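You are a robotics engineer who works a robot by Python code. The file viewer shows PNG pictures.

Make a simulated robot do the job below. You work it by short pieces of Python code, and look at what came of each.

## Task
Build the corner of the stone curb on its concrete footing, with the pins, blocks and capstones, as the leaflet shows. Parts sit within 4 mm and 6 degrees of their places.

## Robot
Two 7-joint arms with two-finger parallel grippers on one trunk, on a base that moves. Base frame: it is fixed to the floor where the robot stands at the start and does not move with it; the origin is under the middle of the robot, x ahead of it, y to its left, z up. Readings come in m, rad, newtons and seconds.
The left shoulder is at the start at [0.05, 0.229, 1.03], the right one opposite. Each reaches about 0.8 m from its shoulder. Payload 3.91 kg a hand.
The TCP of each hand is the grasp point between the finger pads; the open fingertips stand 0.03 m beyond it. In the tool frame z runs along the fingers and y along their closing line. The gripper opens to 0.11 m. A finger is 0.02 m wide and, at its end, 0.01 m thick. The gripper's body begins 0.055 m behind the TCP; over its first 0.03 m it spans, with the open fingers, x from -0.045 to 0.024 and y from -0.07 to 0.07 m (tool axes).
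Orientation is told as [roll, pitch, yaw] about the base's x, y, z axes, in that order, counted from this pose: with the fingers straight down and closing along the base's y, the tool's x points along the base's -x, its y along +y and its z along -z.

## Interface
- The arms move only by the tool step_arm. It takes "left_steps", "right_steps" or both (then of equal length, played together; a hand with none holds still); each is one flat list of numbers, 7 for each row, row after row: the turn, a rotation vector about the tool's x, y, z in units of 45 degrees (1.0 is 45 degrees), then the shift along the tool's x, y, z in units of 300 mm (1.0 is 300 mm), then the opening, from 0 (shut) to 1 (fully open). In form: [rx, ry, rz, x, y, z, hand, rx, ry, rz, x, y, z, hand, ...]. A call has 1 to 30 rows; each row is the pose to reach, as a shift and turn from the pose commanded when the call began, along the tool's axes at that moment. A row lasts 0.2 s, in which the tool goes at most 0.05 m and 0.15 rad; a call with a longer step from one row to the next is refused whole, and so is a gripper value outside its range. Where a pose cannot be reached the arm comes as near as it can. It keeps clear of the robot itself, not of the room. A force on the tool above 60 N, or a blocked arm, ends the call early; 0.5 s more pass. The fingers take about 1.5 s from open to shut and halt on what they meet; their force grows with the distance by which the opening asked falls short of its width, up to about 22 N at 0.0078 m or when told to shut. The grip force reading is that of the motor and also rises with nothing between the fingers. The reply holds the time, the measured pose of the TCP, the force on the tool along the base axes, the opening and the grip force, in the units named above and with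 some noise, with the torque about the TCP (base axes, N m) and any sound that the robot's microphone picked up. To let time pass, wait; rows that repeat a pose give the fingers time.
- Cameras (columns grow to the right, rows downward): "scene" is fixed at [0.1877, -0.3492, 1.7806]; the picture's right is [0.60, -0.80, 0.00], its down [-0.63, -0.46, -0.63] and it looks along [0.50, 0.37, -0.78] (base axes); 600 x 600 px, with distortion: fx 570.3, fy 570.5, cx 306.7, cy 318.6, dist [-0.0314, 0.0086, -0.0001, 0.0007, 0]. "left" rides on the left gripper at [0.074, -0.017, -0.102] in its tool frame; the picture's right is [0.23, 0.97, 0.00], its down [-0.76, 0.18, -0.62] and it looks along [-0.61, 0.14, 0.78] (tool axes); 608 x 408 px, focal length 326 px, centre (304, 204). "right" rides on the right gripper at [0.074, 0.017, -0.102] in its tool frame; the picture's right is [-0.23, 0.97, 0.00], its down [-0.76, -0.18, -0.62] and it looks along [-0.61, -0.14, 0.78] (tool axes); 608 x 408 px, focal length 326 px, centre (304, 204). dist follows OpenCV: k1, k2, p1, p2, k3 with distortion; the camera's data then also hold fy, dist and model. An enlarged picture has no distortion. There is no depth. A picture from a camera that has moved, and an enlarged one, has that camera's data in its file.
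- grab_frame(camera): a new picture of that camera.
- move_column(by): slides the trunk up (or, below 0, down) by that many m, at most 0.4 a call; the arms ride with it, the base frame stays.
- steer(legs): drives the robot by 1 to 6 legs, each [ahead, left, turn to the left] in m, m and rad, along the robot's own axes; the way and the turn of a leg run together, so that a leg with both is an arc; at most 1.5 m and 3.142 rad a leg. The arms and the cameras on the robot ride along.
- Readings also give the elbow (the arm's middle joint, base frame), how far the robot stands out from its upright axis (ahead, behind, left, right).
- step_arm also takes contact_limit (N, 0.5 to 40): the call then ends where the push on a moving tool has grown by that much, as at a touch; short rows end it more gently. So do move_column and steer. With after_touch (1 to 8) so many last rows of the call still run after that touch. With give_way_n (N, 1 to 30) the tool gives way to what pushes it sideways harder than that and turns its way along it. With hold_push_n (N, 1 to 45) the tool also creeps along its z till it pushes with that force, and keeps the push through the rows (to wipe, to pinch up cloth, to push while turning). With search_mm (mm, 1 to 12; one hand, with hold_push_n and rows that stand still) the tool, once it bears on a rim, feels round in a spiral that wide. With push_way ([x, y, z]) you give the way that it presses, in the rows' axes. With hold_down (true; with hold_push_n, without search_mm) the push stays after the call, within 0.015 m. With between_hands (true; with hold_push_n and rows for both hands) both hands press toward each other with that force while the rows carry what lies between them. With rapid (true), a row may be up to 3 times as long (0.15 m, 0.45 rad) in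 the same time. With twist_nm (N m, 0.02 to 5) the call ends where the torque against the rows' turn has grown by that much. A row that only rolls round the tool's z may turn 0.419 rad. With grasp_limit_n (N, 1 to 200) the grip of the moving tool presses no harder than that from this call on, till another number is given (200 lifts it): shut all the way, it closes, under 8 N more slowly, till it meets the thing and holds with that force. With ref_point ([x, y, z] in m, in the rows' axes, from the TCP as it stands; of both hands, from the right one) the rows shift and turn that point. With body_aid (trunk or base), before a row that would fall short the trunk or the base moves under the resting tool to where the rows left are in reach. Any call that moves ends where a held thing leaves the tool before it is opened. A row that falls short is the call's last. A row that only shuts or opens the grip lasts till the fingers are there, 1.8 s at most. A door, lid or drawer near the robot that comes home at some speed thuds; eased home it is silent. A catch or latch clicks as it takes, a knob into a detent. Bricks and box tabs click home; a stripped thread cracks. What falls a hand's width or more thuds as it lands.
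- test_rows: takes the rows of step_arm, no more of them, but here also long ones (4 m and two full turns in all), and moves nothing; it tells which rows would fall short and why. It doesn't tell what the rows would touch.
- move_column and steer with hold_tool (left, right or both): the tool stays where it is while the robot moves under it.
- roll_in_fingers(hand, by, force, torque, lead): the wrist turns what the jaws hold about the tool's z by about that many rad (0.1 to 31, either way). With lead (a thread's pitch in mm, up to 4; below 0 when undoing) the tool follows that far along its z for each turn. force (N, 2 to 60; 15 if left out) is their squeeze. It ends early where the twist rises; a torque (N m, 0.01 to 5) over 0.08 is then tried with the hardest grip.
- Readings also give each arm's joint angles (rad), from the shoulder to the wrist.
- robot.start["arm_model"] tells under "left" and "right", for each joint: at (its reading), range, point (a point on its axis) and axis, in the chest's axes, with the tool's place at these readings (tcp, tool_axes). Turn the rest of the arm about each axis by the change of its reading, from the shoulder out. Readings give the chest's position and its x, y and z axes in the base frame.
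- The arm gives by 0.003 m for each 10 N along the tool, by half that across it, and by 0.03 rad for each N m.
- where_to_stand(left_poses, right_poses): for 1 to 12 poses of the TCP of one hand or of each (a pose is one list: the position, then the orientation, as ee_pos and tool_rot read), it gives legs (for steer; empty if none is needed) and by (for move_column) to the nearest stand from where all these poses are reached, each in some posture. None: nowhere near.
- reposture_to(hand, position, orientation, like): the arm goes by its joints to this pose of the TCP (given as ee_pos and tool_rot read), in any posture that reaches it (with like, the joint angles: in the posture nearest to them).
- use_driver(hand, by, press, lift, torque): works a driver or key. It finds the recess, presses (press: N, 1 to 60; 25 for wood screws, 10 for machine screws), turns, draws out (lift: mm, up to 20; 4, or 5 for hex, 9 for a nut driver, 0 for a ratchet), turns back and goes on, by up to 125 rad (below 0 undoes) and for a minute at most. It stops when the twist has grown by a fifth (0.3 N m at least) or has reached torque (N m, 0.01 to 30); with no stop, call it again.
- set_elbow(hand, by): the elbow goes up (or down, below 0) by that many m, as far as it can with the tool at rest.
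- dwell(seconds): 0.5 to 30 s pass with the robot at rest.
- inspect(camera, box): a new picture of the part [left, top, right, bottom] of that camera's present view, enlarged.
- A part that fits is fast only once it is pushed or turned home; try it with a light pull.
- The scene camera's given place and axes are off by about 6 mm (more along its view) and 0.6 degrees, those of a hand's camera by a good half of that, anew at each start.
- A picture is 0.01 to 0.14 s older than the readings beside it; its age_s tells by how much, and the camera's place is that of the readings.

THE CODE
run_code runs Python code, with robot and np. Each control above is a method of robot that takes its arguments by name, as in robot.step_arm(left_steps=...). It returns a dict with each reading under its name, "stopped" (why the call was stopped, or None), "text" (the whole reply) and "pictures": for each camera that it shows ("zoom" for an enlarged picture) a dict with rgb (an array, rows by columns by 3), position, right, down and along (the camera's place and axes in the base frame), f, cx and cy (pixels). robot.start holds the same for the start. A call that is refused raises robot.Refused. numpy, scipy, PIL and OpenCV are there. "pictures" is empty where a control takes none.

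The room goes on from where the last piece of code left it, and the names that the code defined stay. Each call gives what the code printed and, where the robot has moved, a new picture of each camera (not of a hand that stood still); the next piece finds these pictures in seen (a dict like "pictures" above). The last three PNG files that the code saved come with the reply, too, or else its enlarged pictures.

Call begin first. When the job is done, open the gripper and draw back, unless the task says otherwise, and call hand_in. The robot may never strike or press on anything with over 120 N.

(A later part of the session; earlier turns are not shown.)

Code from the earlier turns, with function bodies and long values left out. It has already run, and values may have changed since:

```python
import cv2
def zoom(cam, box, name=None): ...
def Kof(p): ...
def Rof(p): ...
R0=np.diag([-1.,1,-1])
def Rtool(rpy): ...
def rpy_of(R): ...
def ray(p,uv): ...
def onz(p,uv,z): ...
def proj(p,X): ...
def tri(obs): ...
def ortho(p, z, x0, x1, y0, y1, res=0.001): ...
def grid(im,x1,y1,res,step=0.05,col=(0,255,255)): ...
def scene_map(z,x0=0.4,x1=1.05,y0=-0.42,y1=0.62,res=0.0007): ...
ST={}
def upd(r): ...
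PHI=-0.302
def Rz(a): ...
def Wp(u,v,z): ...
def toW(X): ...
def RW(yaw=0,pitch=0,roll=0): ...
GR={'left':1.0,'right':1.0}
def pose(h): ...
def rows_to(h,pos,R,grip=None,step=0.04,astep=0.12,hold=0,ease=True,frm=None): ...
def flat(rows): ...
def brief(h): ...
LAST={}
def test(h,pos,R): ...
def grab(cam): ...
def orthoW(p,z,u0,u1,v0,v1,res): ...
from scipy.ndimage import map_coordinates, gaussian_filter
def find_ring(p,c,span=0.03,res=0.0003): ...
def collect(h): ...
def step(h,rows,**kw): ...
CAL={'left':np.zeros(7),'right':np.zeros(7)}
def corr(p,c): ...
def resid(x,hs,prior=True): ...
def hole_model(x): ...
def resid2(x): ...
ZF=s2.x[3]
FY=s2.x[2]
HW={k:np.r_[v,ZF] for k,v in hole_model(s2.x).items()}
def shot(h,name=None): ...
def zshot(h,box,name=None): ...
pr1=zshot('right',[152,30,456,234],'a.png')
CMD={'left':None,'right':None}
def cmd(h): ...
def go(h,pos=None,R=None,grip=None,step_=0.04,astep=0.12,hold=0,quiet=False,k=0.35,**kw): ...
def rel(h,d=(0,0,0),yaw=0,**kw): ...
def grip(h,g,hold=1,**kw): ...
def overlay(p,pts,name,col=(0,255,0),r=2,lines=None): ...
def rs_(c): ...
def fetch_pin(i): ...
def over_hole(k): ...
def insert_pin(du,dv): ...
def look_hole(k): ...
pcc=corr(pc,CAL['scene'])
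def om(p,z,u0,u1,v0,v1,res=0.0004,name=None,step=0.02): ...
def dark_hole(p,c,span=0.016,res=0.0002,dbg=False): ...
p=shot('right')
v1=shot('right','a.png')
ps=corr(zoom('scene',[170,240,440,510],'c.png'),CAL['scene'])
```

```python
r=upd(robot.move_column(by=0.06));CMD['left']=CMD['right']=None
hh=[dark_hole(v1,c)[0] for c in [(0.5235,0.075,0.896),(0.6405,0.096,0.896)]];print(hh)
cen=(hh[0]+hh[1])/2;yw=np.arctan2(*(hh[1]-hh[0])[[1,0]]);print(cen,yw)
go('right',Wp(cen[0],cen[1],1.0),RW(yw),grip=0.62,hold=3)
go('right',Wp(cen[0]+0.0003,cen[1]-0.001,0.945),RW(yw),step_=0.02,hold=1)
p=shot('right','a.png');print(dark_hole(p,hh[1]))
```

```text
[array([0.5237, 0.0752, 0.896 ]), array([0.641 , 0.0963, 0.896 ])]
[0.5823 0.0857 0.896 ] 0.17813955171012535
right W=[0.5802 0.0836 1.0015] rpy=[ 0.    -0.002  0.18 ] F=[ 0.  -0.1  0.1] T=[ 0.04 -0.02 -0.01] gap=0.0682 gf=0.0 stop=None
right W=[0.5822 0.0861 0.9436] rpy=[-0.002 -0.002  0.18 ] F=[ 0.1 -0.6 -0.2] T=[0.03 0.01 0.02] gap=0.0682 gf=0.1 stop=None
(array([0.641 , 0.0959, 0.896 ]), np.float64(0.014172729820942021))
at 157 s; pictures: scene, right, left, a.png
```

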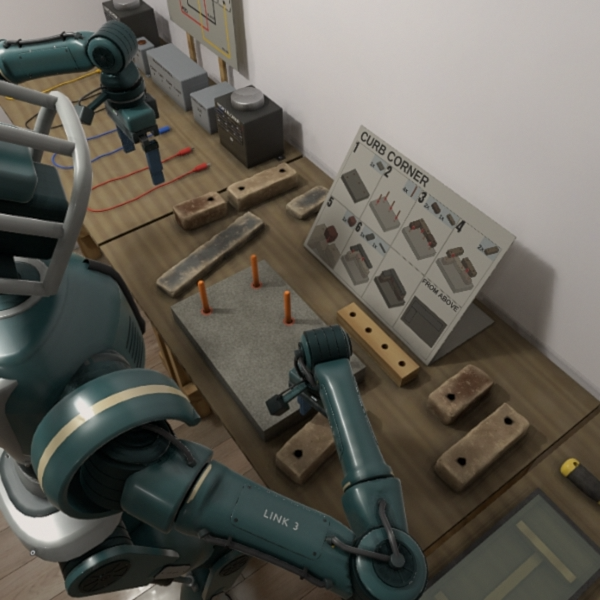

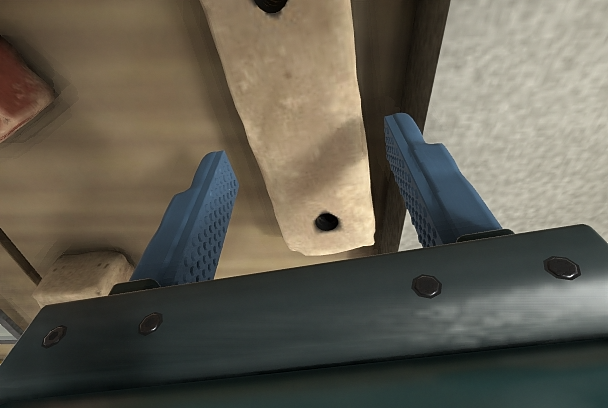

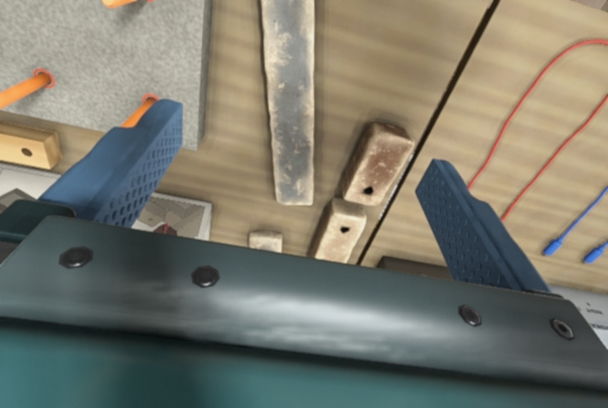

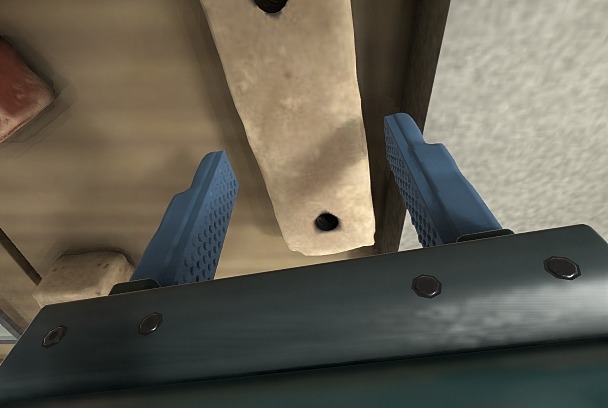

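```python
r=go('right',Wp(cen[0]+0.0003,cen[1]-0.0005,0.891),RW(yw),step_=0.01,contact_limit=4)
if not r['stopped']:
    p0=shot('right');print(dark_hole(p0,hh[0],span=0.012))
    grip('right',0.0)
    p=shot('right','a.png');print(dark_hole(p,hh[0],span=0.012))
    ps=corr(zoom('scene',[260,370,380,490],'b.png'),CAL['scene']);print(dark_hole(ps,hh[0]))
```

```text
right W=[0.5819 0.0866 0.8919] rpy=[-0.002 -0.004  0.18 ] F=[-0.9  0.6 -0.5] T=[ 0.02  0.01 -0.02] gap=0.0682 gf=0.1 stop=None
(array([0.5199, 0.0752, 0.896 ]), np.float64(0.02157536506192133))
right W=[0.5822 0.0854 0.8921] rpy=[-0.004  0.     0.177] F=[ 0.9 -1.2  0.1] T=[ 0.2   0.06 -0.07] gap=0.0585 gf=22.5 stop=None
(array([0.5197, 0.0755, 0.896 ]), np.float64(0.021243517228461278))
(array([0.5236, 0.0742, 0.896 ]), np.float64(0.014317526556719258))
at 161 s; pictures: scene, right, a.png, b.png
```

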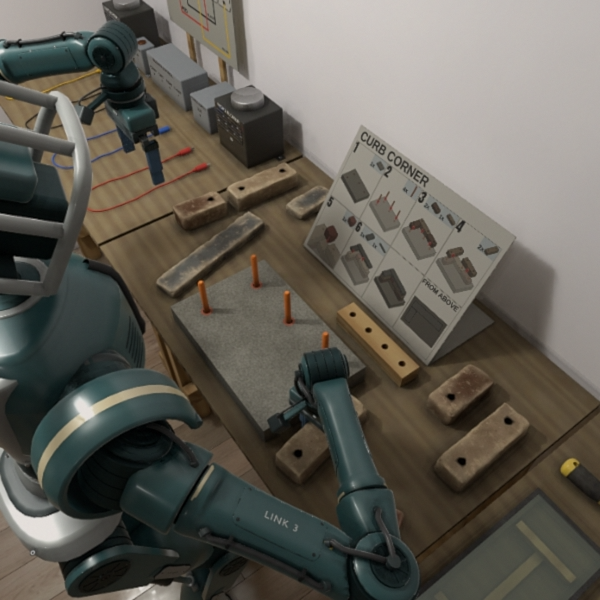

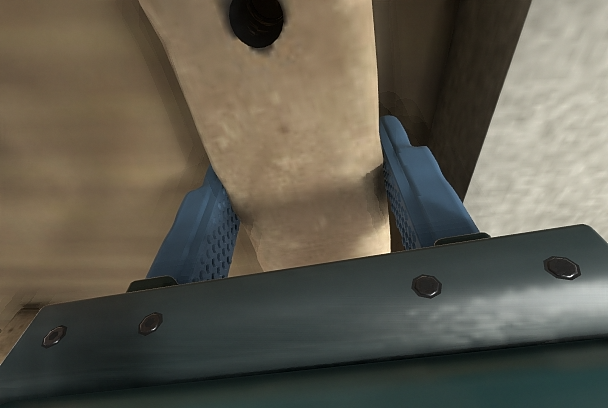

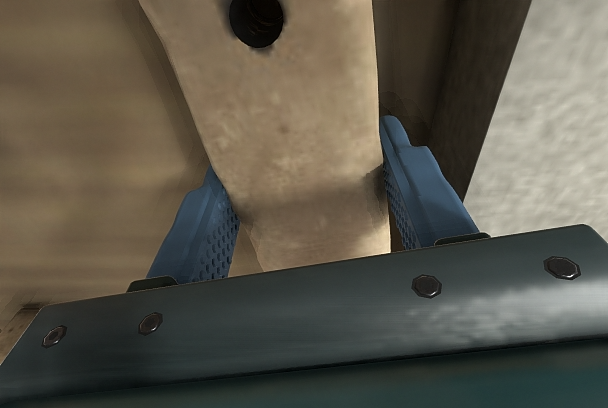

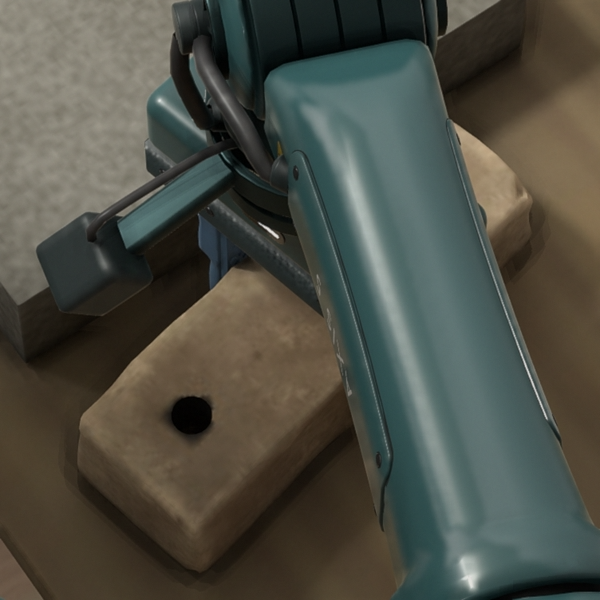

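```python
def meanF(h,t=0.6):
    r=upd(robot.dwell(seconds=t));return toW(r[h+'_mean force'])
rel('right',(0,0,0.02),step_=0.008,hold=2);print(meanF('right'))
p1=shot('right','a.png')
rel('right',(0,0,0.13),step_=0.025)
mid=(HW['B']+HW['C'])/2
go('right',Wp(mid[0],mid[1],1.04),RW(FY-np.pi/2),step_=0.025,astep=0.1,hold=2)
print(LAST['r']['text'])
p2=shot('right','b.png')
```

```text
right W=[0.5829 0.0864 0.911 ] rpy=[-0.002  0.     0.177] F=[ -0.2   0.  -11.3] T=[-0.02  0.02 -0.03] gap=0.0585 gf=21.7 stop=None
[ 0.3388  0.6607 -9.95  ]
right W=[0.5842 0.0861 1.042 ] rpy=[-0.002  0.     0.177] F=[-0.2  0.2 -9. ] T=[0.02 0.02 0.01] gap=0.0585 gf=22.2 stop=None
right W=[0.6828 0.3762 1.0393] rpy=[-0.001  0.001 -1.581] F=[ 1.  -0.3 -9.1] T=[ 0.02 -0.03  0.01] gap=0.0585 gf=21.8 stop=None
t: 168.7
left_ee_pos: [0.7142, 0.407, 1.1816]
left_tool_rot: [0.002, 0.003, -0.305]
left_ft_force: [0.1, 0.0, 0.1]
left_mean force: [-0.13, 0.16, 0.1]
left_ft_torque: [0.03, 0.02, -0.04]
left_finger_gap: 0.11
left_finger_force: 0.0
left_joint angles: [2.595, 1.203, -2.101, 2.107, 2.086, -1.782, 0.853]
left_elbow: [0.5819, 0.6651, 1.2971]
right_ee_pos: [0.7638, 0.1561, 1.0393]
right_tool_rot: [-0.001, 0.001, -1.883]
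right_ft_force: [0.9, -0.6, -9.1]
right_mean force: [0.48, 0.31, -10.17]
right_ft_torque: [0.01, -0.03, 0.01]
right_finger_gap: 0.0585
right_finger_force: 21.8
right_joint angles: [1.522, -0.009, -1.393, 1.344, -1.658, 1.731, -0.211]
right_elbow: [0.5975, -0.0875, 1.1844]
right joints allow a turn about the tool's z of: [3.142, -2.793]
trunk travel left (down, up): [-0.412, 0.091]
robot x, y, heading: [0.3135, 0.2117, -0.292]
stands out: [0.503, 0.295, 0.581, 0.295]
chest position: [0.3138, 0.2127, 1.1954]
chest axes: [[0.9566, -0.2915, -0.0007], [0.2915, 0.9566, 0.0], [0.0007, -0.0002, 1.0]]
at 169 s; pictures: scene, right, a.png, b.png
```

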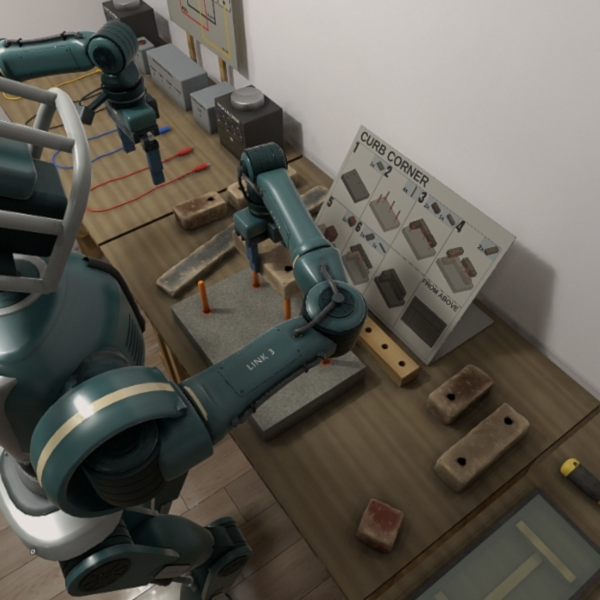

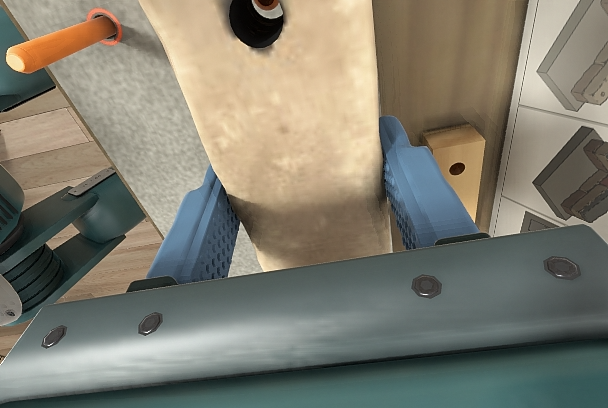

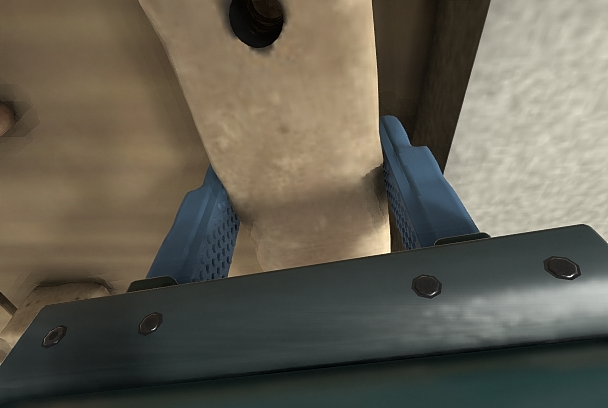

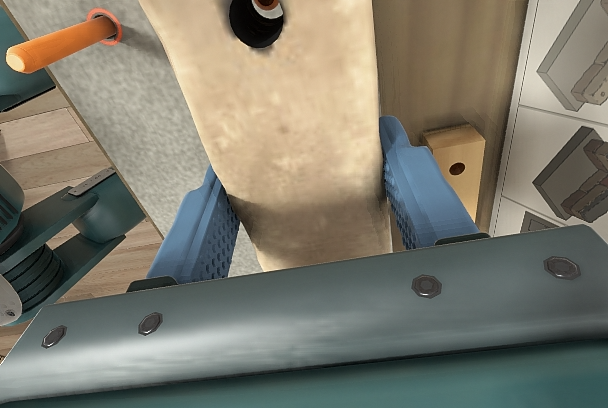

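```python
def in_tool(p,uv,tz):
    o,d=ray(p,uv);pp,RR=p['tcp'];o=RR.T@(o-pp);d=RR.T@d;return o+d*(tz-o[2])/d[2]
print('near hole in tool',in_tool(p2,(256.5,20),-0.004))
pp,RR=p['tcp'];print('pre-grasp',[RR.T@(Wp(*h_)-pp) for h_ in hh])
CMD['right']=None
go('right',Wp(mid[0],mid[1],1.025),RW(FY-np.pi/2),hold=2,k=0)
pz=zshot('right',[196,0,316,80],'a.png')
ps=corr(zoom('scene',[220,215,320,315],'b.png'),CAL['scene'])
pf=shot('right')
print('pinA',toW(onz(pf,(17,60),0.981)))
```

```text
near hole in tool [ 0.0594 -0.0023 -0.004 ]
pre-grasp [array([ 0.0595,  0.0002, -0.0039]), array([-0.0597,  0.0003, -0.0039])]
right W=[0.6763 0.378  1.0266] rpy=[-0.004 -0.001 -1.591] F=[  0.4   0.  -10.7] T=[-0.   -0.02 -0.01] gap=0.0585 gf=22.3 stop=None
pinA [0.5682 0.4415 0.981 ]
at 169 s; pictures: scene, right, a.png, b.png
```

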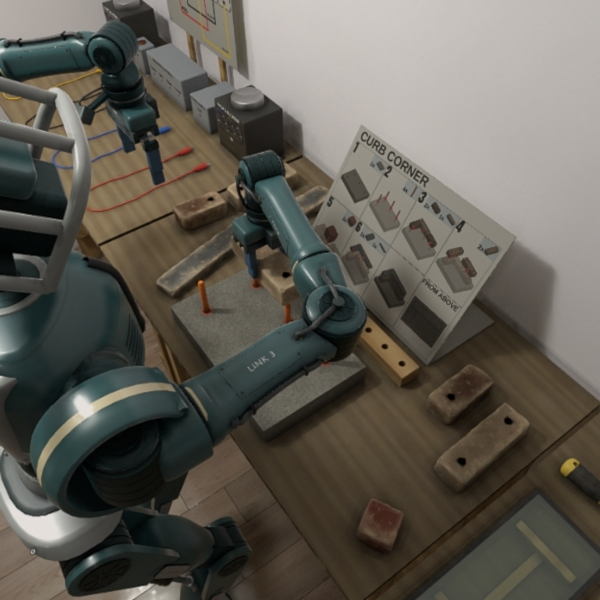

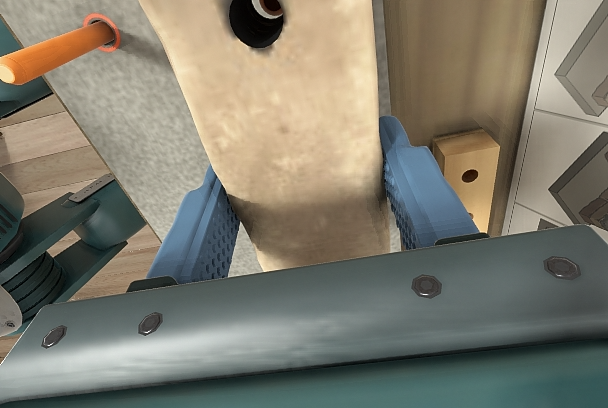

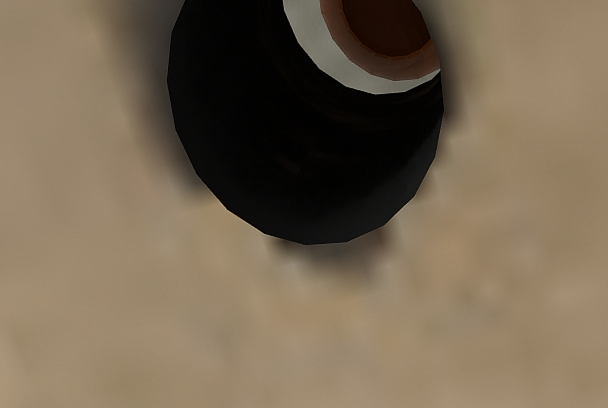

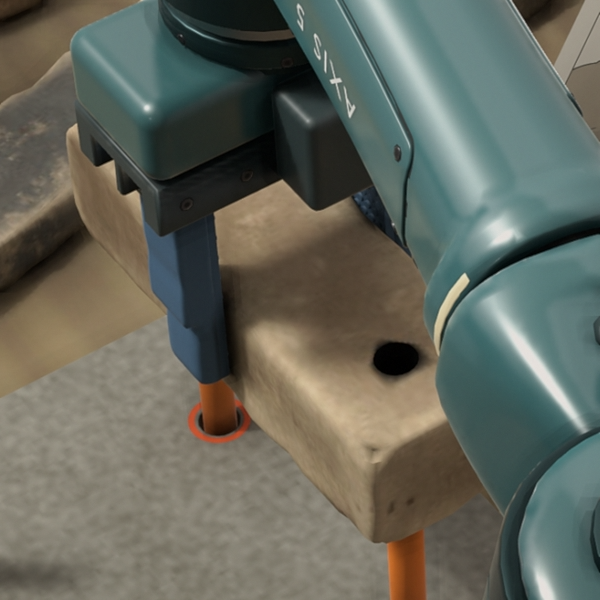

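```python
def fitcirc(P):
    P=np.array(P)[:,:2];A=np.c_[2*P,np.ones(len(P))];x=np.linalg.lstsq(A,(P**2).sum(1),rcond=None)[0];return x[:2],np.sqrt(x[2]+x[:2]@x[:2])
def circW(p,pts,z): return fitcirc([toW(onz(p,uv,z)) for uv in pts])
zt=ST['right_ee_pos'][2]
print('top open',circW(pz,[(185,2),(167,80),(197,178),(262,232),(345,241),(415,195),(443,112)],zt+0.005))
print('bot open',circW(pz,[(283,2),(297,40),(322,70),(347,87),(378,95),(410,90),(438,72)],zt-0.036))
print('pin',circW(pz,[(319,2),(327,30),(348,58),(370,74),(397,81),(425,77)],0.977))
print('pin flat',circW(pz,[(342,2),(350,28),(370,50),(395,58),(418,53),(431,42)],0.981))
print('far hole',toW(onz(ps,(396,358),zt+0.004)), 'C',HW['C'],'B',HW['B'])
```

```text
top open (array([0.6784, 0.4373]), np.float64(0.006822872874150317))
bot open (array([0.6787, 0.4379]), np.float64(0.0065904990132254655))
pin (array([0.6786, 0.4363]), np.float64(0.006056485118637617))
pin flat (array([0.6786, 0.4362]), np.float64(0.0038633755904164636))
far hole [0.6742 0.3159 1.0306] C [0.6771 0.3172 0.8939] B [0.6787 0.4371 0.8939]
at 169 s; pictures: none, as the robot has not moved
```

```python
rel('right',(0.0007,-0.0013,-0.001),yaw=0.012,hold=1)
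pz=zshot('right',[196,0,316,80],'a.png')
r=rel('right',(0,0,-0.025),step_=0.002,contact_limit=4)
print(meanF('right'))
pz=zshot('right',[196,0,316,80],'b.png')
ps=corr(zoom('scene',[220,215,320,315],'c.png'),CAL['scene'])
```

```text
right W=[0.6762 0.3779 1.0255] rpy=[-0.004  0.002 -1.576] F=[ 0.4  0.2 -9.8] T=[ 0.    0.02 -0.03] gap=0.0585 gf=22.1 stop=None
right W=[0.675  0.3769 0.9982] rpy=[-0.004  0.002 -1.577] F=[ -0.6  -0.3 -10.1] T=[0.01 0.03 0.03] gap=0.0585 gf=21.7 stop=None
[  0.4137  -0.3529 -10.16  ]
at 174 s; pictures: scene, right, a.png, b.png, c.png
```

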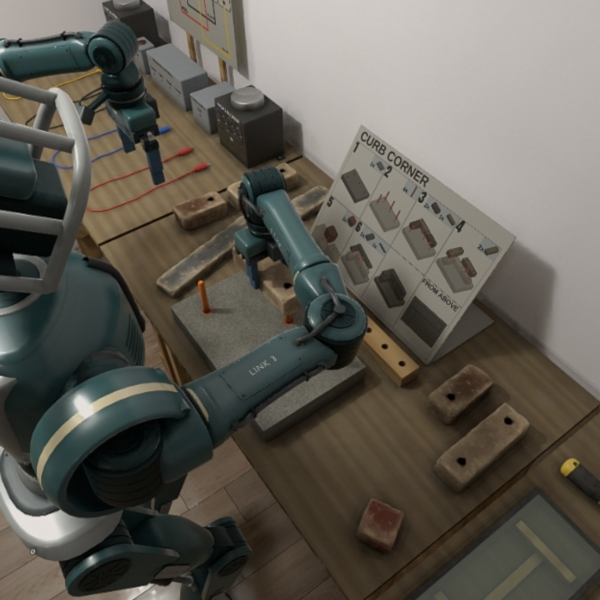

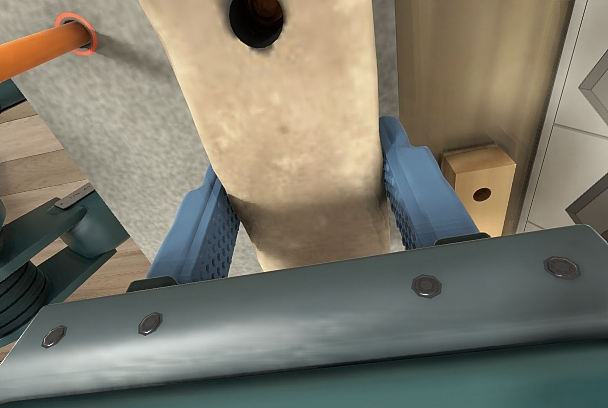

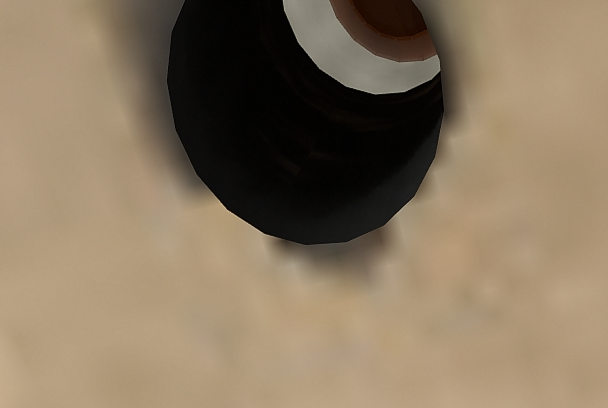

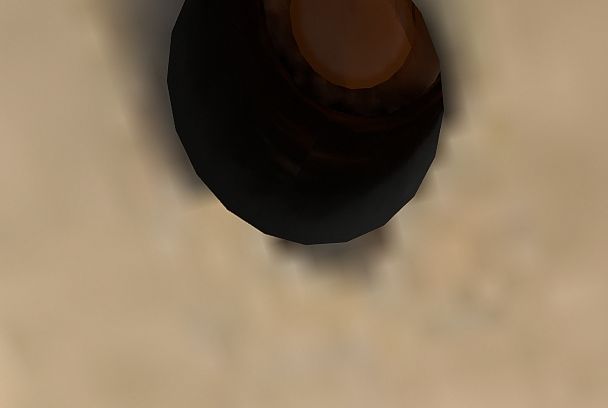

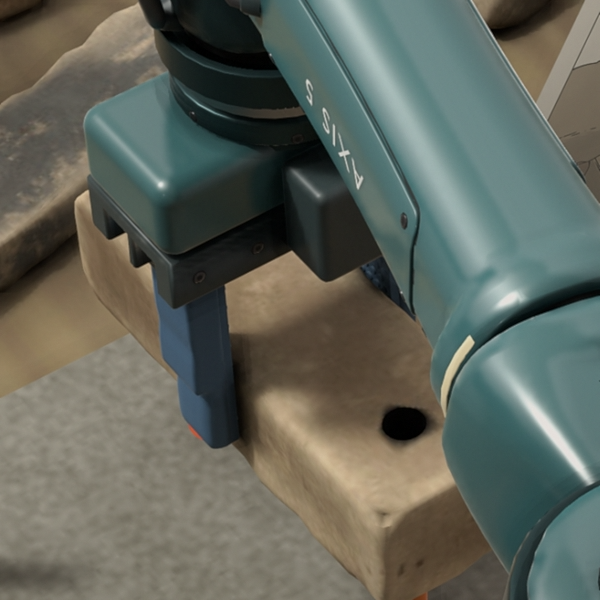

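```python
r=rel('right',(0.0012,0,-0.075),step_=0.004,contact_limit=7)
print(meanF('right'))
ps=corr(zoom('scene',[220,225,320,325],'c.png'),CAL['scene'])
```

```text
>> stopped in row 19 (right hand): the force on the tool changed by as much as was asked; the commanded pose now lies on the row's line, as far along as the tool got
right W=[0.6765 0.3762 0.9374] rpy=[ 0.    -0.001 -1.574] F=[ 0.2 -0.6 -7.5] T=[-0.16 -0.05 -0.05] gap=0.0585 gf=21.7 stop=stopped in row 19 (right hand): the force on the tool changed by as much as was asked; the commanded pose now lies on the row's line, as far along as the tool got
[ 0.0777 -0.5519 -7.89  ]
at 179 s; pictures: scene, right, c.png
```

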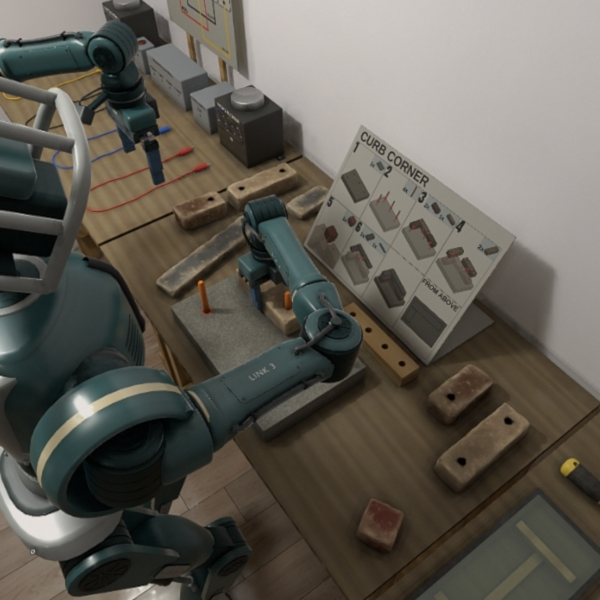

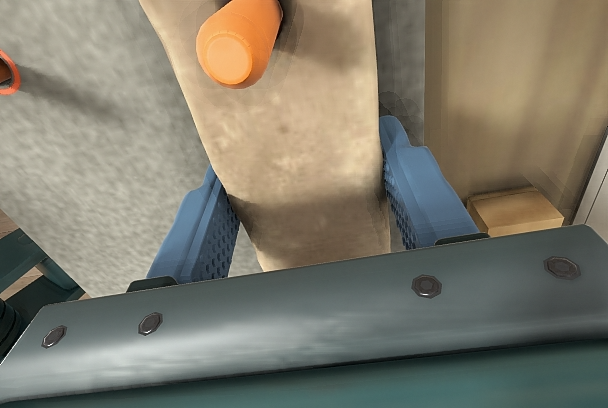

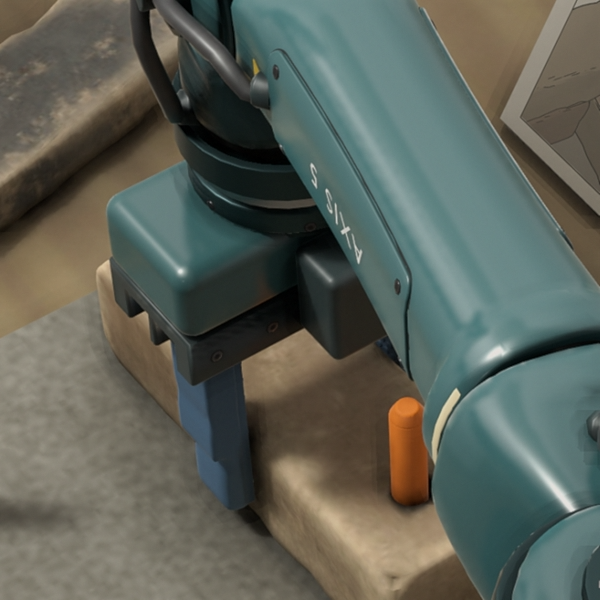

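```python
def settle(h,target=2.0,n=6,dz=0.001):
    for i in range(n):
        f=meanF(h,0.5);print(' F',f.round(1),'z',ST[h+'_ee_pos'][2],'T',toW(ST[h+'_ft_torque']).round(2))
        if f[2]>=target: return True
        step(h,[[0,0,0,0,0,min(0.002,max(dz,(target-f[2])*0.00025))/0.3,GR[h]]]*2);CMD[h]=None
    return False
settle('right')
```

```text
F [-0.8 -0.5 -8.6] z 0.9374 T [ 0.03 -0.06 -0.02]
 F [-0.4  0.4 -4.9] z 0.9374 T [-0.13 -0.18  0.  ]
 F [-0.2 -0.3  0.1] z 0.9375 T [ 0.01 -0.2   0.03]
 F [-0.7 -0.3  2.8] z 0.9374 T [-0.23  0.24  0.13]
at 182 s; pictures: scene
```

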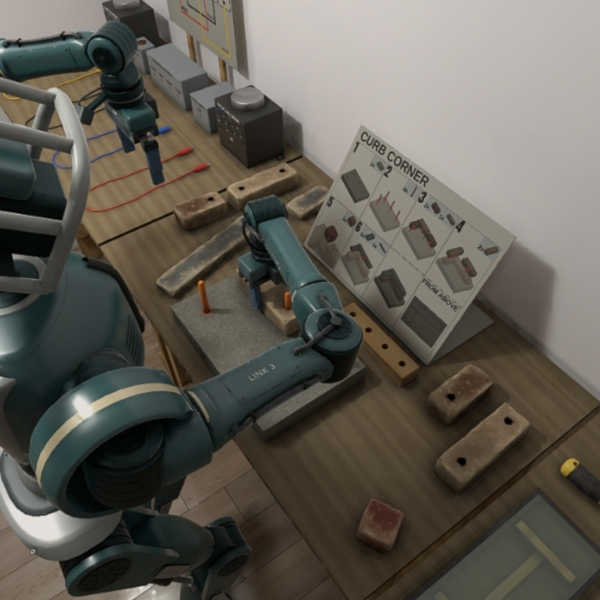

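```python
grip('right',0.75)
rel('right',(0,0,0.11),step_=0.025)
pB=shot('right','a.png')
go('right',Wp(0.70,0.10,1.07),RW(-0.4),quiet=True)
test('right',Wp(0.835,-0.001,0.897),RW(0.0))
go('right',Wp(0.78,-0.001,1.02),RW(0.0),hold=2)
p=shot('right');om(p,0.896,0.72,0.94,-0.14,0.1,name='b.png')
ps=corr(zoom('scene',[180,230,340,390],'c.png'),CAL['scene'])
```

```text
right W=[0.6764 0.3761 0.9378] rpy=[ 0.     0.001 -1.572] F=[-0.2 -0.4  1.3] T=[0.04 0.   0.  ] gap=0.0824 gf=0.1 stop=None
right W=[0.6757 0.3779 1.0435] rpy=[-0.002 -0.001 -1.572] F=[ 0.1 -0.3 -0.1] T=[ 0.   -0.01 -0.03] gap=0.0824 gf=0.1 stop=None
every row is in reach
right W=[ 0.7804 -0.0028  1.016 ] rpy=[0.001 0.003 0.   ] F=[-0.7  0.2  1. ] T=[ 0.02  0.03 -0.03] gap=0.0824 gf=0.0 stop=None
at 190 s; pictures: scene, right, a.png, b.png, c.png
```

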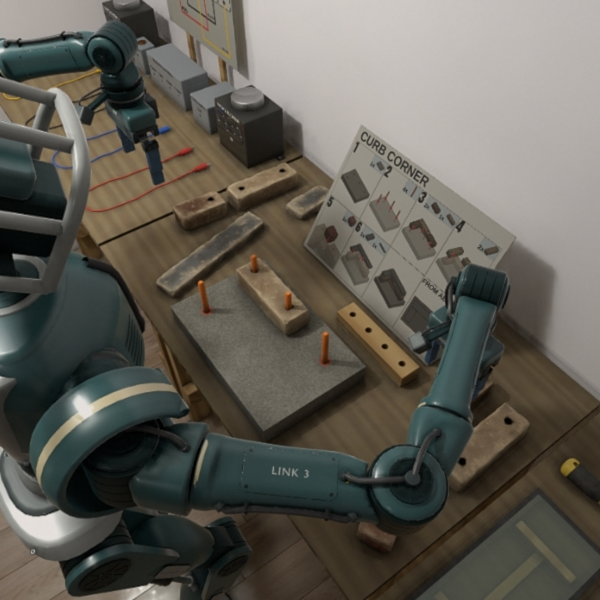

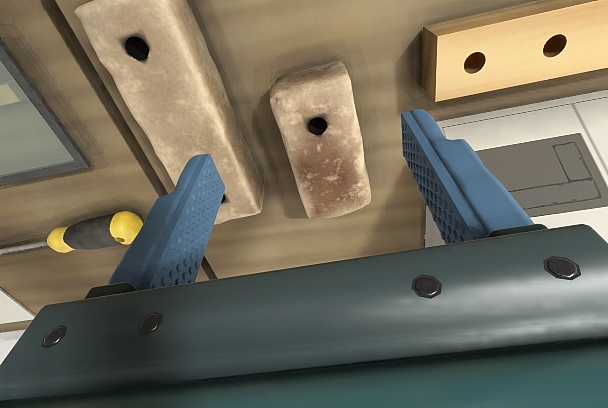

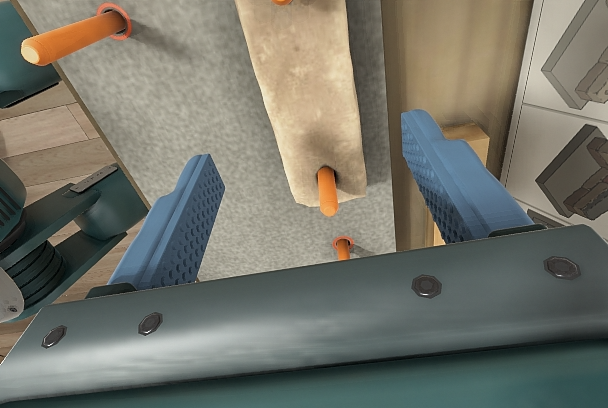

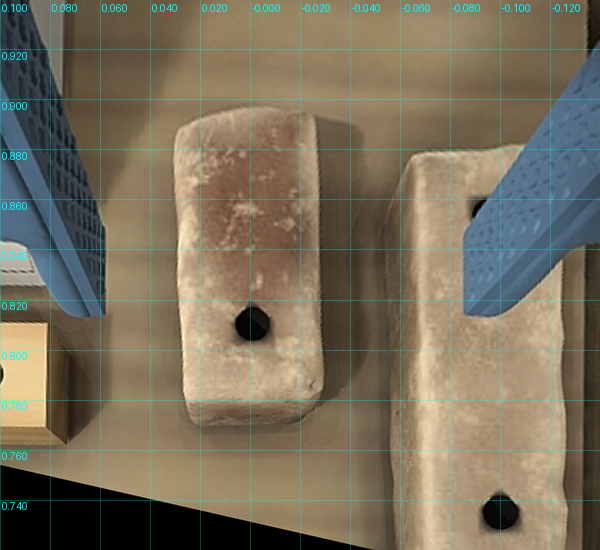

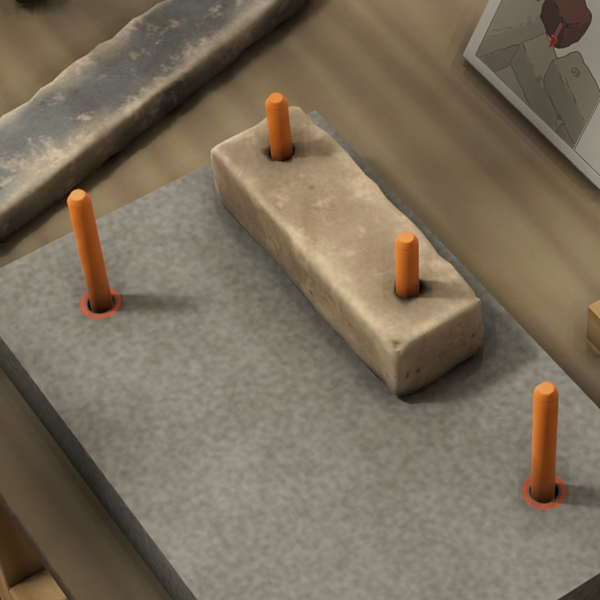

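```python
print(dark_hole(p,(0.8105,-0.001,0.896)),dark_hole(pcc,(0.8105,-0.001,0.896)))
go('right',Wp(0.74,0.0,1.04),RW(-1.5),grip=0.68,quiet=True)
go('right',Wp(0.76,0.0,1.03),RW(-np.pi+0.025),quiet=True)
test('right',Wp(0.838,0.0,0.893),RW(-np.pi+0.025))
go('right',Wp(0.838,0.0,0.96),RW(-np.pi+0.025),step_=0.025,hold=2)
p=shot('right');om(p,0.896,0.72,0.94,-0.14,0.1,name='b.png')
print(dark_hole(p,(0.8105,-0.001,0.896)));print(ST['right_joint angles'])
```

```text
(array([ 0.8104, -0.0009,  0.896 ]), np.float64(0.013993721520034192)) (array([ 0.8094, -0.0008,  0.896 ]), np.float64(0.013832658413435946))
every row is in reach
right W=[ 0.8378 -0.0002  0.9593] rpy=[-0.001  -0.003  -3.1122] F=[-1.4  0.4  0.1] T=[ 0.01  0.   -0.01] gap=0.0746 gf=0.2 stop=None
(array([ 0.8113, -0.001 ,  0.896 ]), np.float64(0.013920742031540263))
[1.354, 0.588, -1.3, 0.965, -1.803, 1.592, 0.328]
at 198 s; pictures: scene, right, b.png
```

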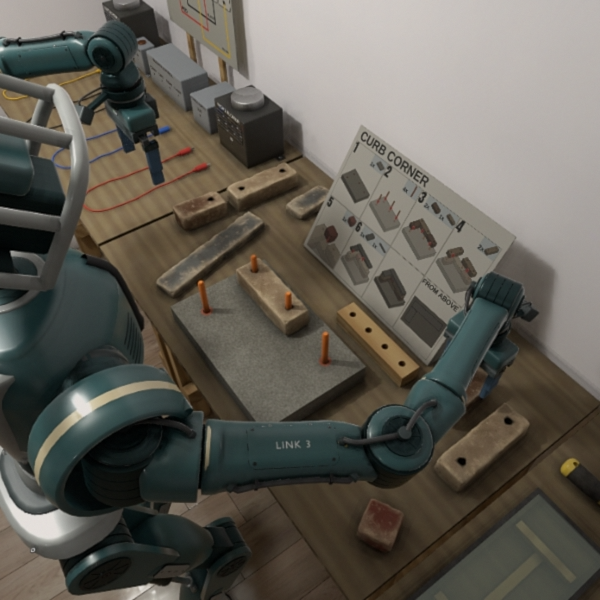

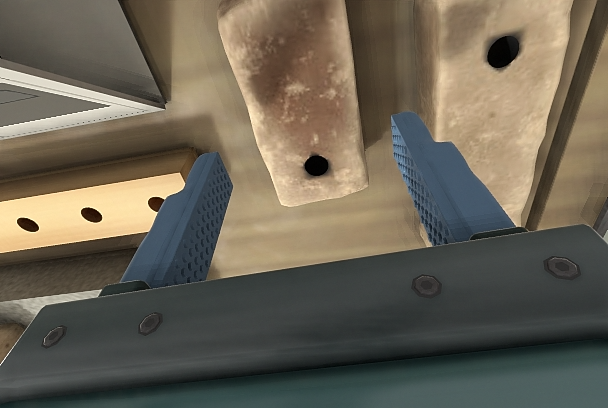

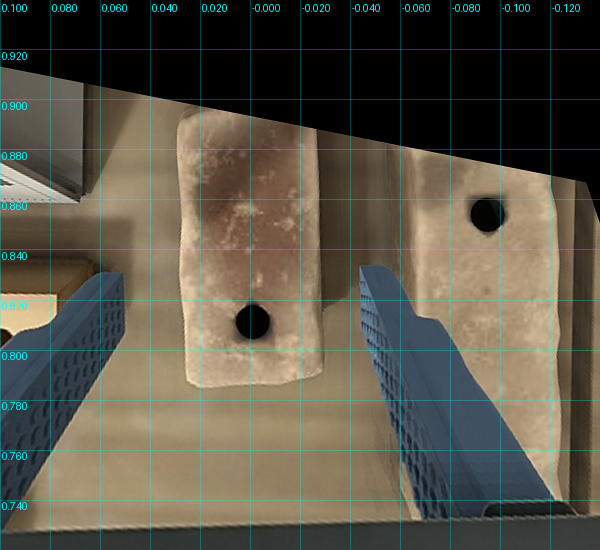

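```python
r=go('right',Wp(0.838,0.0,0.895),RW(-np.pi+0.025),step_=0.01,contact_limit=4)
if not r['stopped']:
    grip('right',0.0);zg=ST['right_ee_pos'][2]
    if ST['right_finger_gap']>0.05:
        rel('right',(0,0,0.02),step_=0.008,hold=2);print(meanF('right'))
        p=shot('right','a.png')
```

```text
right W=[ 0.8373 -0.0003  0.8941] rpy=[-0.001  -0.003  -3.1122] F=[-0.9  0.1 -0.4] T=[ 0.01 -0.01  0.02] gap=0.0746 gf=0.0 stop=None
right W=[ 0.838  -0.0014  0.8943] rpy=[ 0.001   0.     -3.1192] F=[1.1 1.  0.4] T=[0.01 0.03 0.01] gap=0.0585 gf=21.9 stop=None
right W=[ 0.8384 -0.0026  0.9128] rpy=[-0.001   0.     -3.1202] F=[ 0.7 -0.4 -6.3] T=[-0.02  0.02 -0.04] gap=0.0585 gf=21.8 stop=None
[-0.1579  0.1708 -6.81  ]
at 204 s; pictures: scene, right, a.png
```

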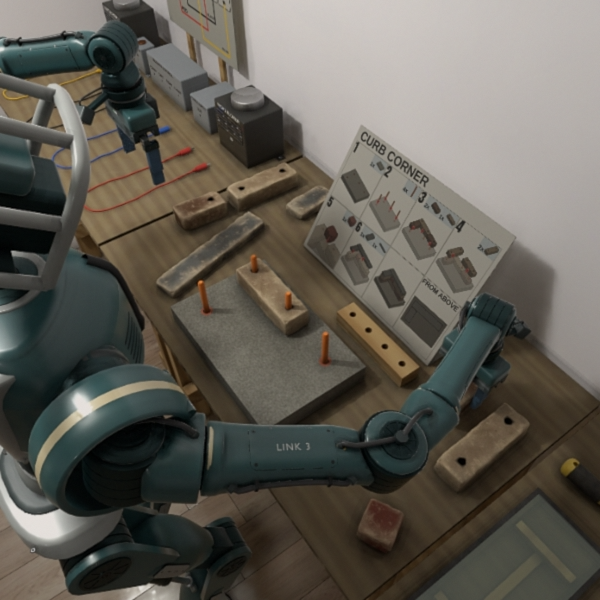

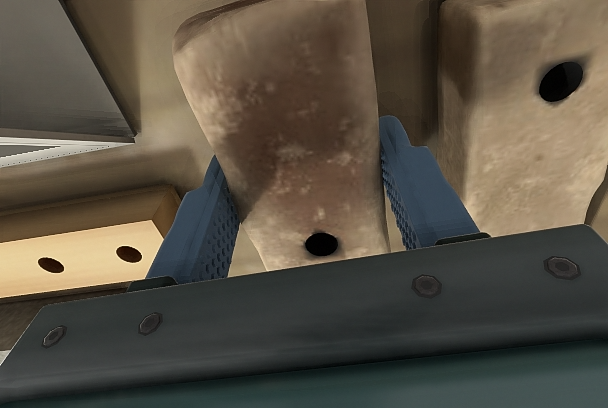

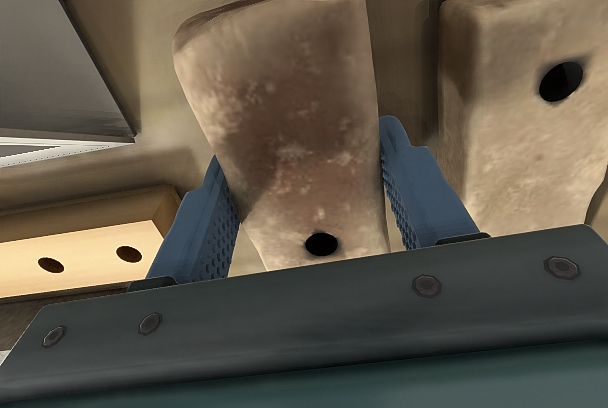

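```python
def tool_ortho(p,tz,name,x0=-0.08,x1=0.1,y0=-0.06,y1=0.06,res=0.00025):
    pp,RR=p['tcp'];q=dict(p)
    # fake world = tool frame turned so that W-axes are (-x,y)
    M=Rz(PHI)@R0@RR.T
    q['position']=M@(np.array(p['position'])-pp);q['right'],q['down'],q['along']=[M@np.array(p[k]) for k in('right','down','along')]
    om(q,-tz,-x1,-x0,y0,y1,res,name,step=0.01);return q
ht=in_tool(p,(321.3,244),-0.001);print(ht)
q=tool_ortho(p,-0.001,'a.png')
rel('right',(0,0,0.135),step_=0.025)
Rt=RW(FY-np.pi/2)
tgt=Wp(*HW['D'])-Rt@ht;tw=toW(tgt);print(tw)
go('right',Wp(0.72,0.06,1.05),RW(-2.3),step_=0.025,astep=0.1,quiet=True)
go('right',Wp(tw[0],tw[1],1.045),Rt,step_=0.025,astep=0.1,hold=2)
p=shot('right','b.png')
ps=corr(zoom('scene',[260,270,360,370],'c.png'),CAL['scene'])
```

```text
[-0.0305 -0.0026 -0.001 ]
right W=[0.839  0.0003 1.0488] rpy=[-0.001  -0.002  -3.1192] F=[ 0.7 -0.4 -6.7] T=[-0.04  0.06  0.01] gap=0.0585 gf=21.8 stop=None
[0.6786 0.2276 0.8929]
right W=[0.6778 0.2296 1.0419] rpy=[ 0.007  0.002 -1.589] F=[ 0.2  0.3 -6. ] T=[-0.03  0.03  0.  ] gap=0.0585 gf=21.7 stop=None
at 211 s; pictures: scene, right, a.png, b.png, c.png
```

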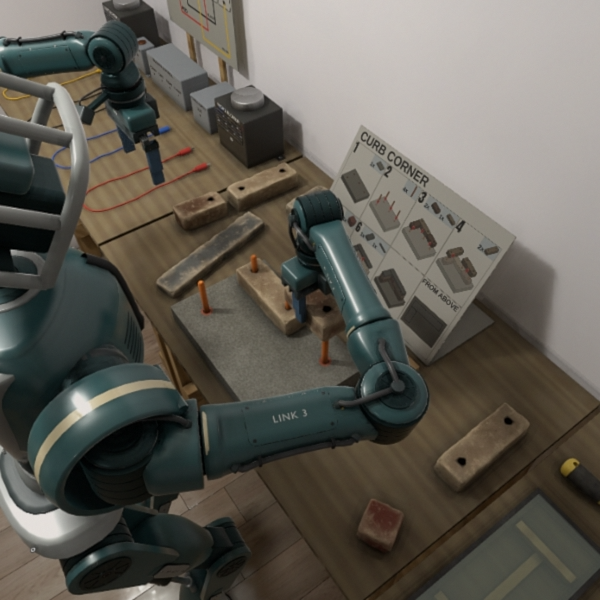

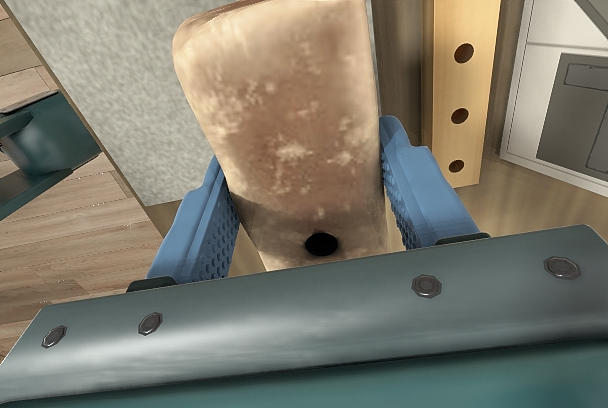

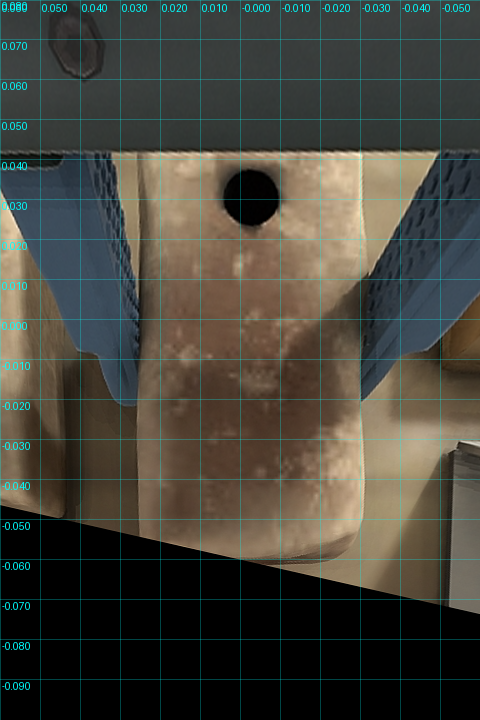

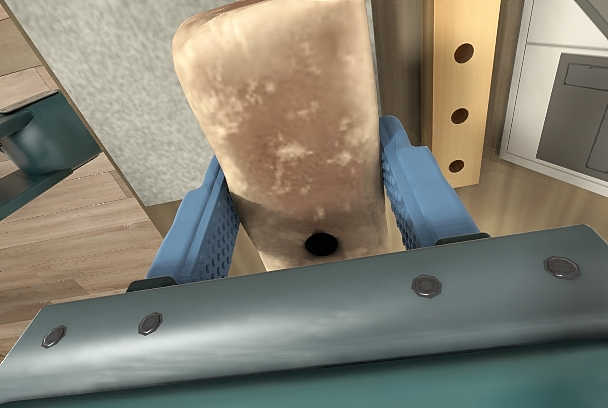

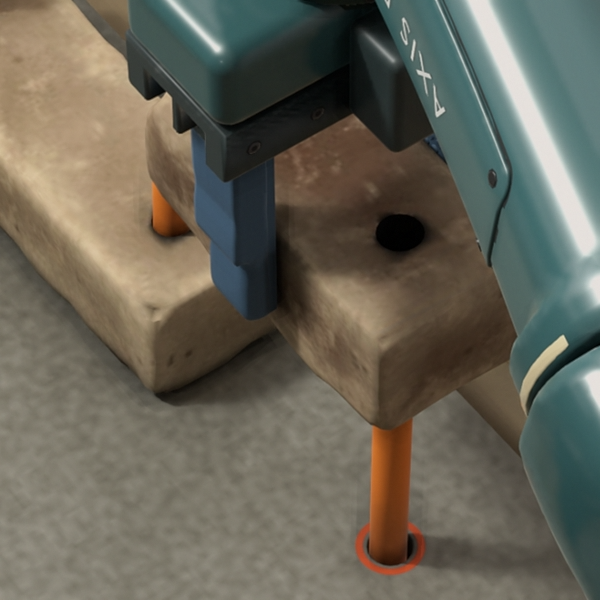

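```python
for nm,q in dict(p=p,pz=pz,pf=pf,p2=p2,p1=p1,pB=pB,v1=v1,pr1=pr1).items():
    pp,RR=q['tcp'];print(nm,RR.T@(q['position']-pp),RR.T@q['along'],RR.T@q['right'])
r=robot.grab_frame(camera='right');print(r['text'])
zt=ST['right_ee_pos'][2]
print('scene hole',toW(onz(ps,(400,233),zt+0.001)),'ring',toW(onz(ps,(391,547),ZF)),'hand hole',toW(onz(p,(321.3,244),zt+0.001)),HW['D'])
print(tri([(ps,(400,233)),(p,(321.3,244))]))
```

```text
p [ 0.0685  0.0148 -0.0999] [-0.6006 -0.1358  0.7879] [-0.2208  0.9752 -0.0003]
pz [ 0.069   0.0168 -0.0997] [-0.5993 -0.1348  0.7891] [-0.2198  0.9756 -0.0002]
pf [ 0.0699  0.0156 -0.0986] [-0.5973 -0.1358  0.7905] [-0.2217  0.9751 -0.0001]
p2 [ 0.0707  0.0129 -0.0992] [-0.5995 -0.1373  0.7885] [-0.2218  0.9751  0.001 ]
p1 [ 0.0679  0.0138 -0.0995] [-0.601  -0.1326  0.7881] [-0.2186  0.9758 -0.0024]
pB [ 0.0688  0.0151 -0.0993] [-0.5979 -0.1364  0.7899] [-0.2235  0.9747 -0.0008]
v1 [ 0.0686  0.0162 -0.1001] [-0.5976 -0.1377  0.7898] [-0.2214  0.9753  0.0026]
pr1 [ 0.0698  0.0152 -0.1004] [-0.5985 -0.1363  0.7895] [-0.2204  0.9753  0.0012]
taken
scene hole [0.6773 0.2005 1.0429] ring [0.6757 0.1967 0.8939] hand hole [0.6775 0.2001 1.0429] [0.6756 0.1972 0.8939]
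(array([ 0.7063, -0.0102,  1.0431]), [0.0001595332681755981, 0.00015953326817570647])
at 211 s; pictures: none, as the robot has not moved
```

```python
rel('right',(-0.0018,-0.003,-0.011),step_=0.006,hold=2)
zt=ST['right_ee_pos'][2]
ps=corr(zoom('scene',[280,290,360,370],'c.png'),CAL['scene'])
print(dark_hole(ps,(0.6756,0.197,zt+0.001)))
p=shot('right');print(toW(onz(p,(321.3,244),p['position'][2]-0.0986)))
```

```text
right W=[0.6763 0.2252 1.0315] rpy=[ 0.007  0.002 -1.589] F=[-0.  -0.2 -6.1] T=[-0.02  0.03  0.02] gap=0.0585 gf=21.9 stop=None
(array([0.6756, 0.1972, 1.0325]), np.float64(0.014423846283489215))
[0.6766 0.1979 1.0322]
at 212 s; pictures: scene, right, c.png
```

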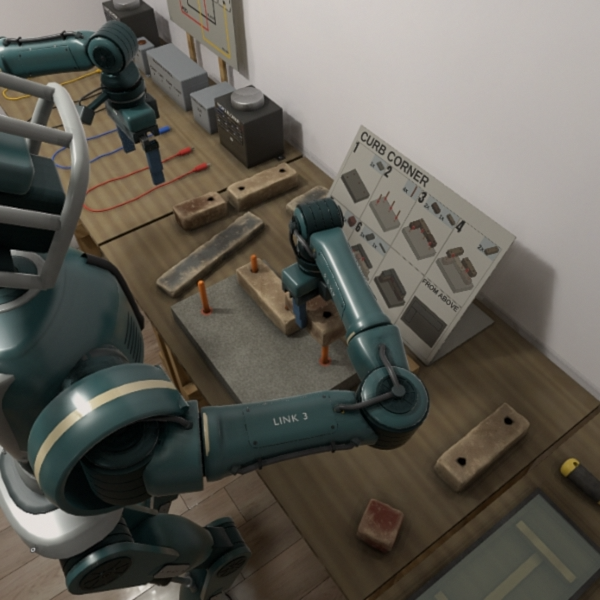

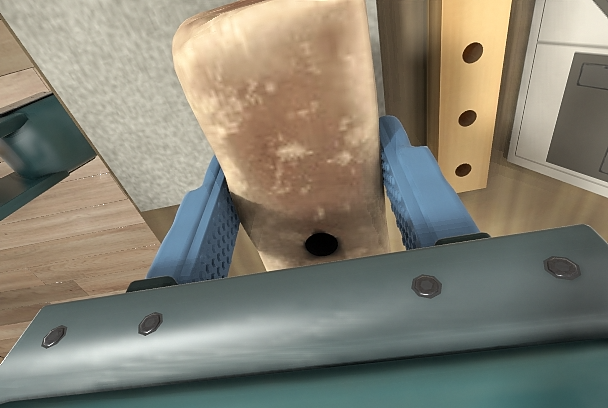

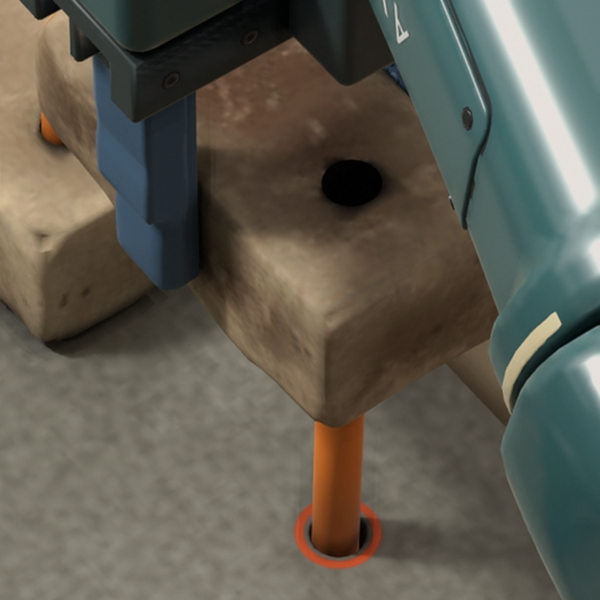

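```python
r=rel('right',(0,0,-0.02),step_=0.002,contact_limit=4)
if not r['stopped']:
    r=rel('right',(0,0,-0.021),step_=0.004,contact_limit=4)
print(meanF('right'))
p=shot('right','a.png')
ps=corr(zoom('scene',[260,280,360,380],'c.png'),CAL['scene'])
```

```text
right W=[0.6763 0.2244 1.0135] rpy=[ 0.007 -0.001 -1.589] F=[ 0.7 -0.2 -6.5] T=[-0.03  0.03  0.03] gap=0.0585 gf=22.3 stop=None
right W=[0.678  0.2263 0.9912] rpy=[ 0.008 -0.001 -1.589] F=[ 0.4 -0.7 -6. ] T=[-0.01  0.02  0.  ] gap=0.0585 gf=21.7 stop=None
[-0.3605 -0.1542 -6.81  ]
at 217 s; pictures: scene, right, a.png, c.png
```

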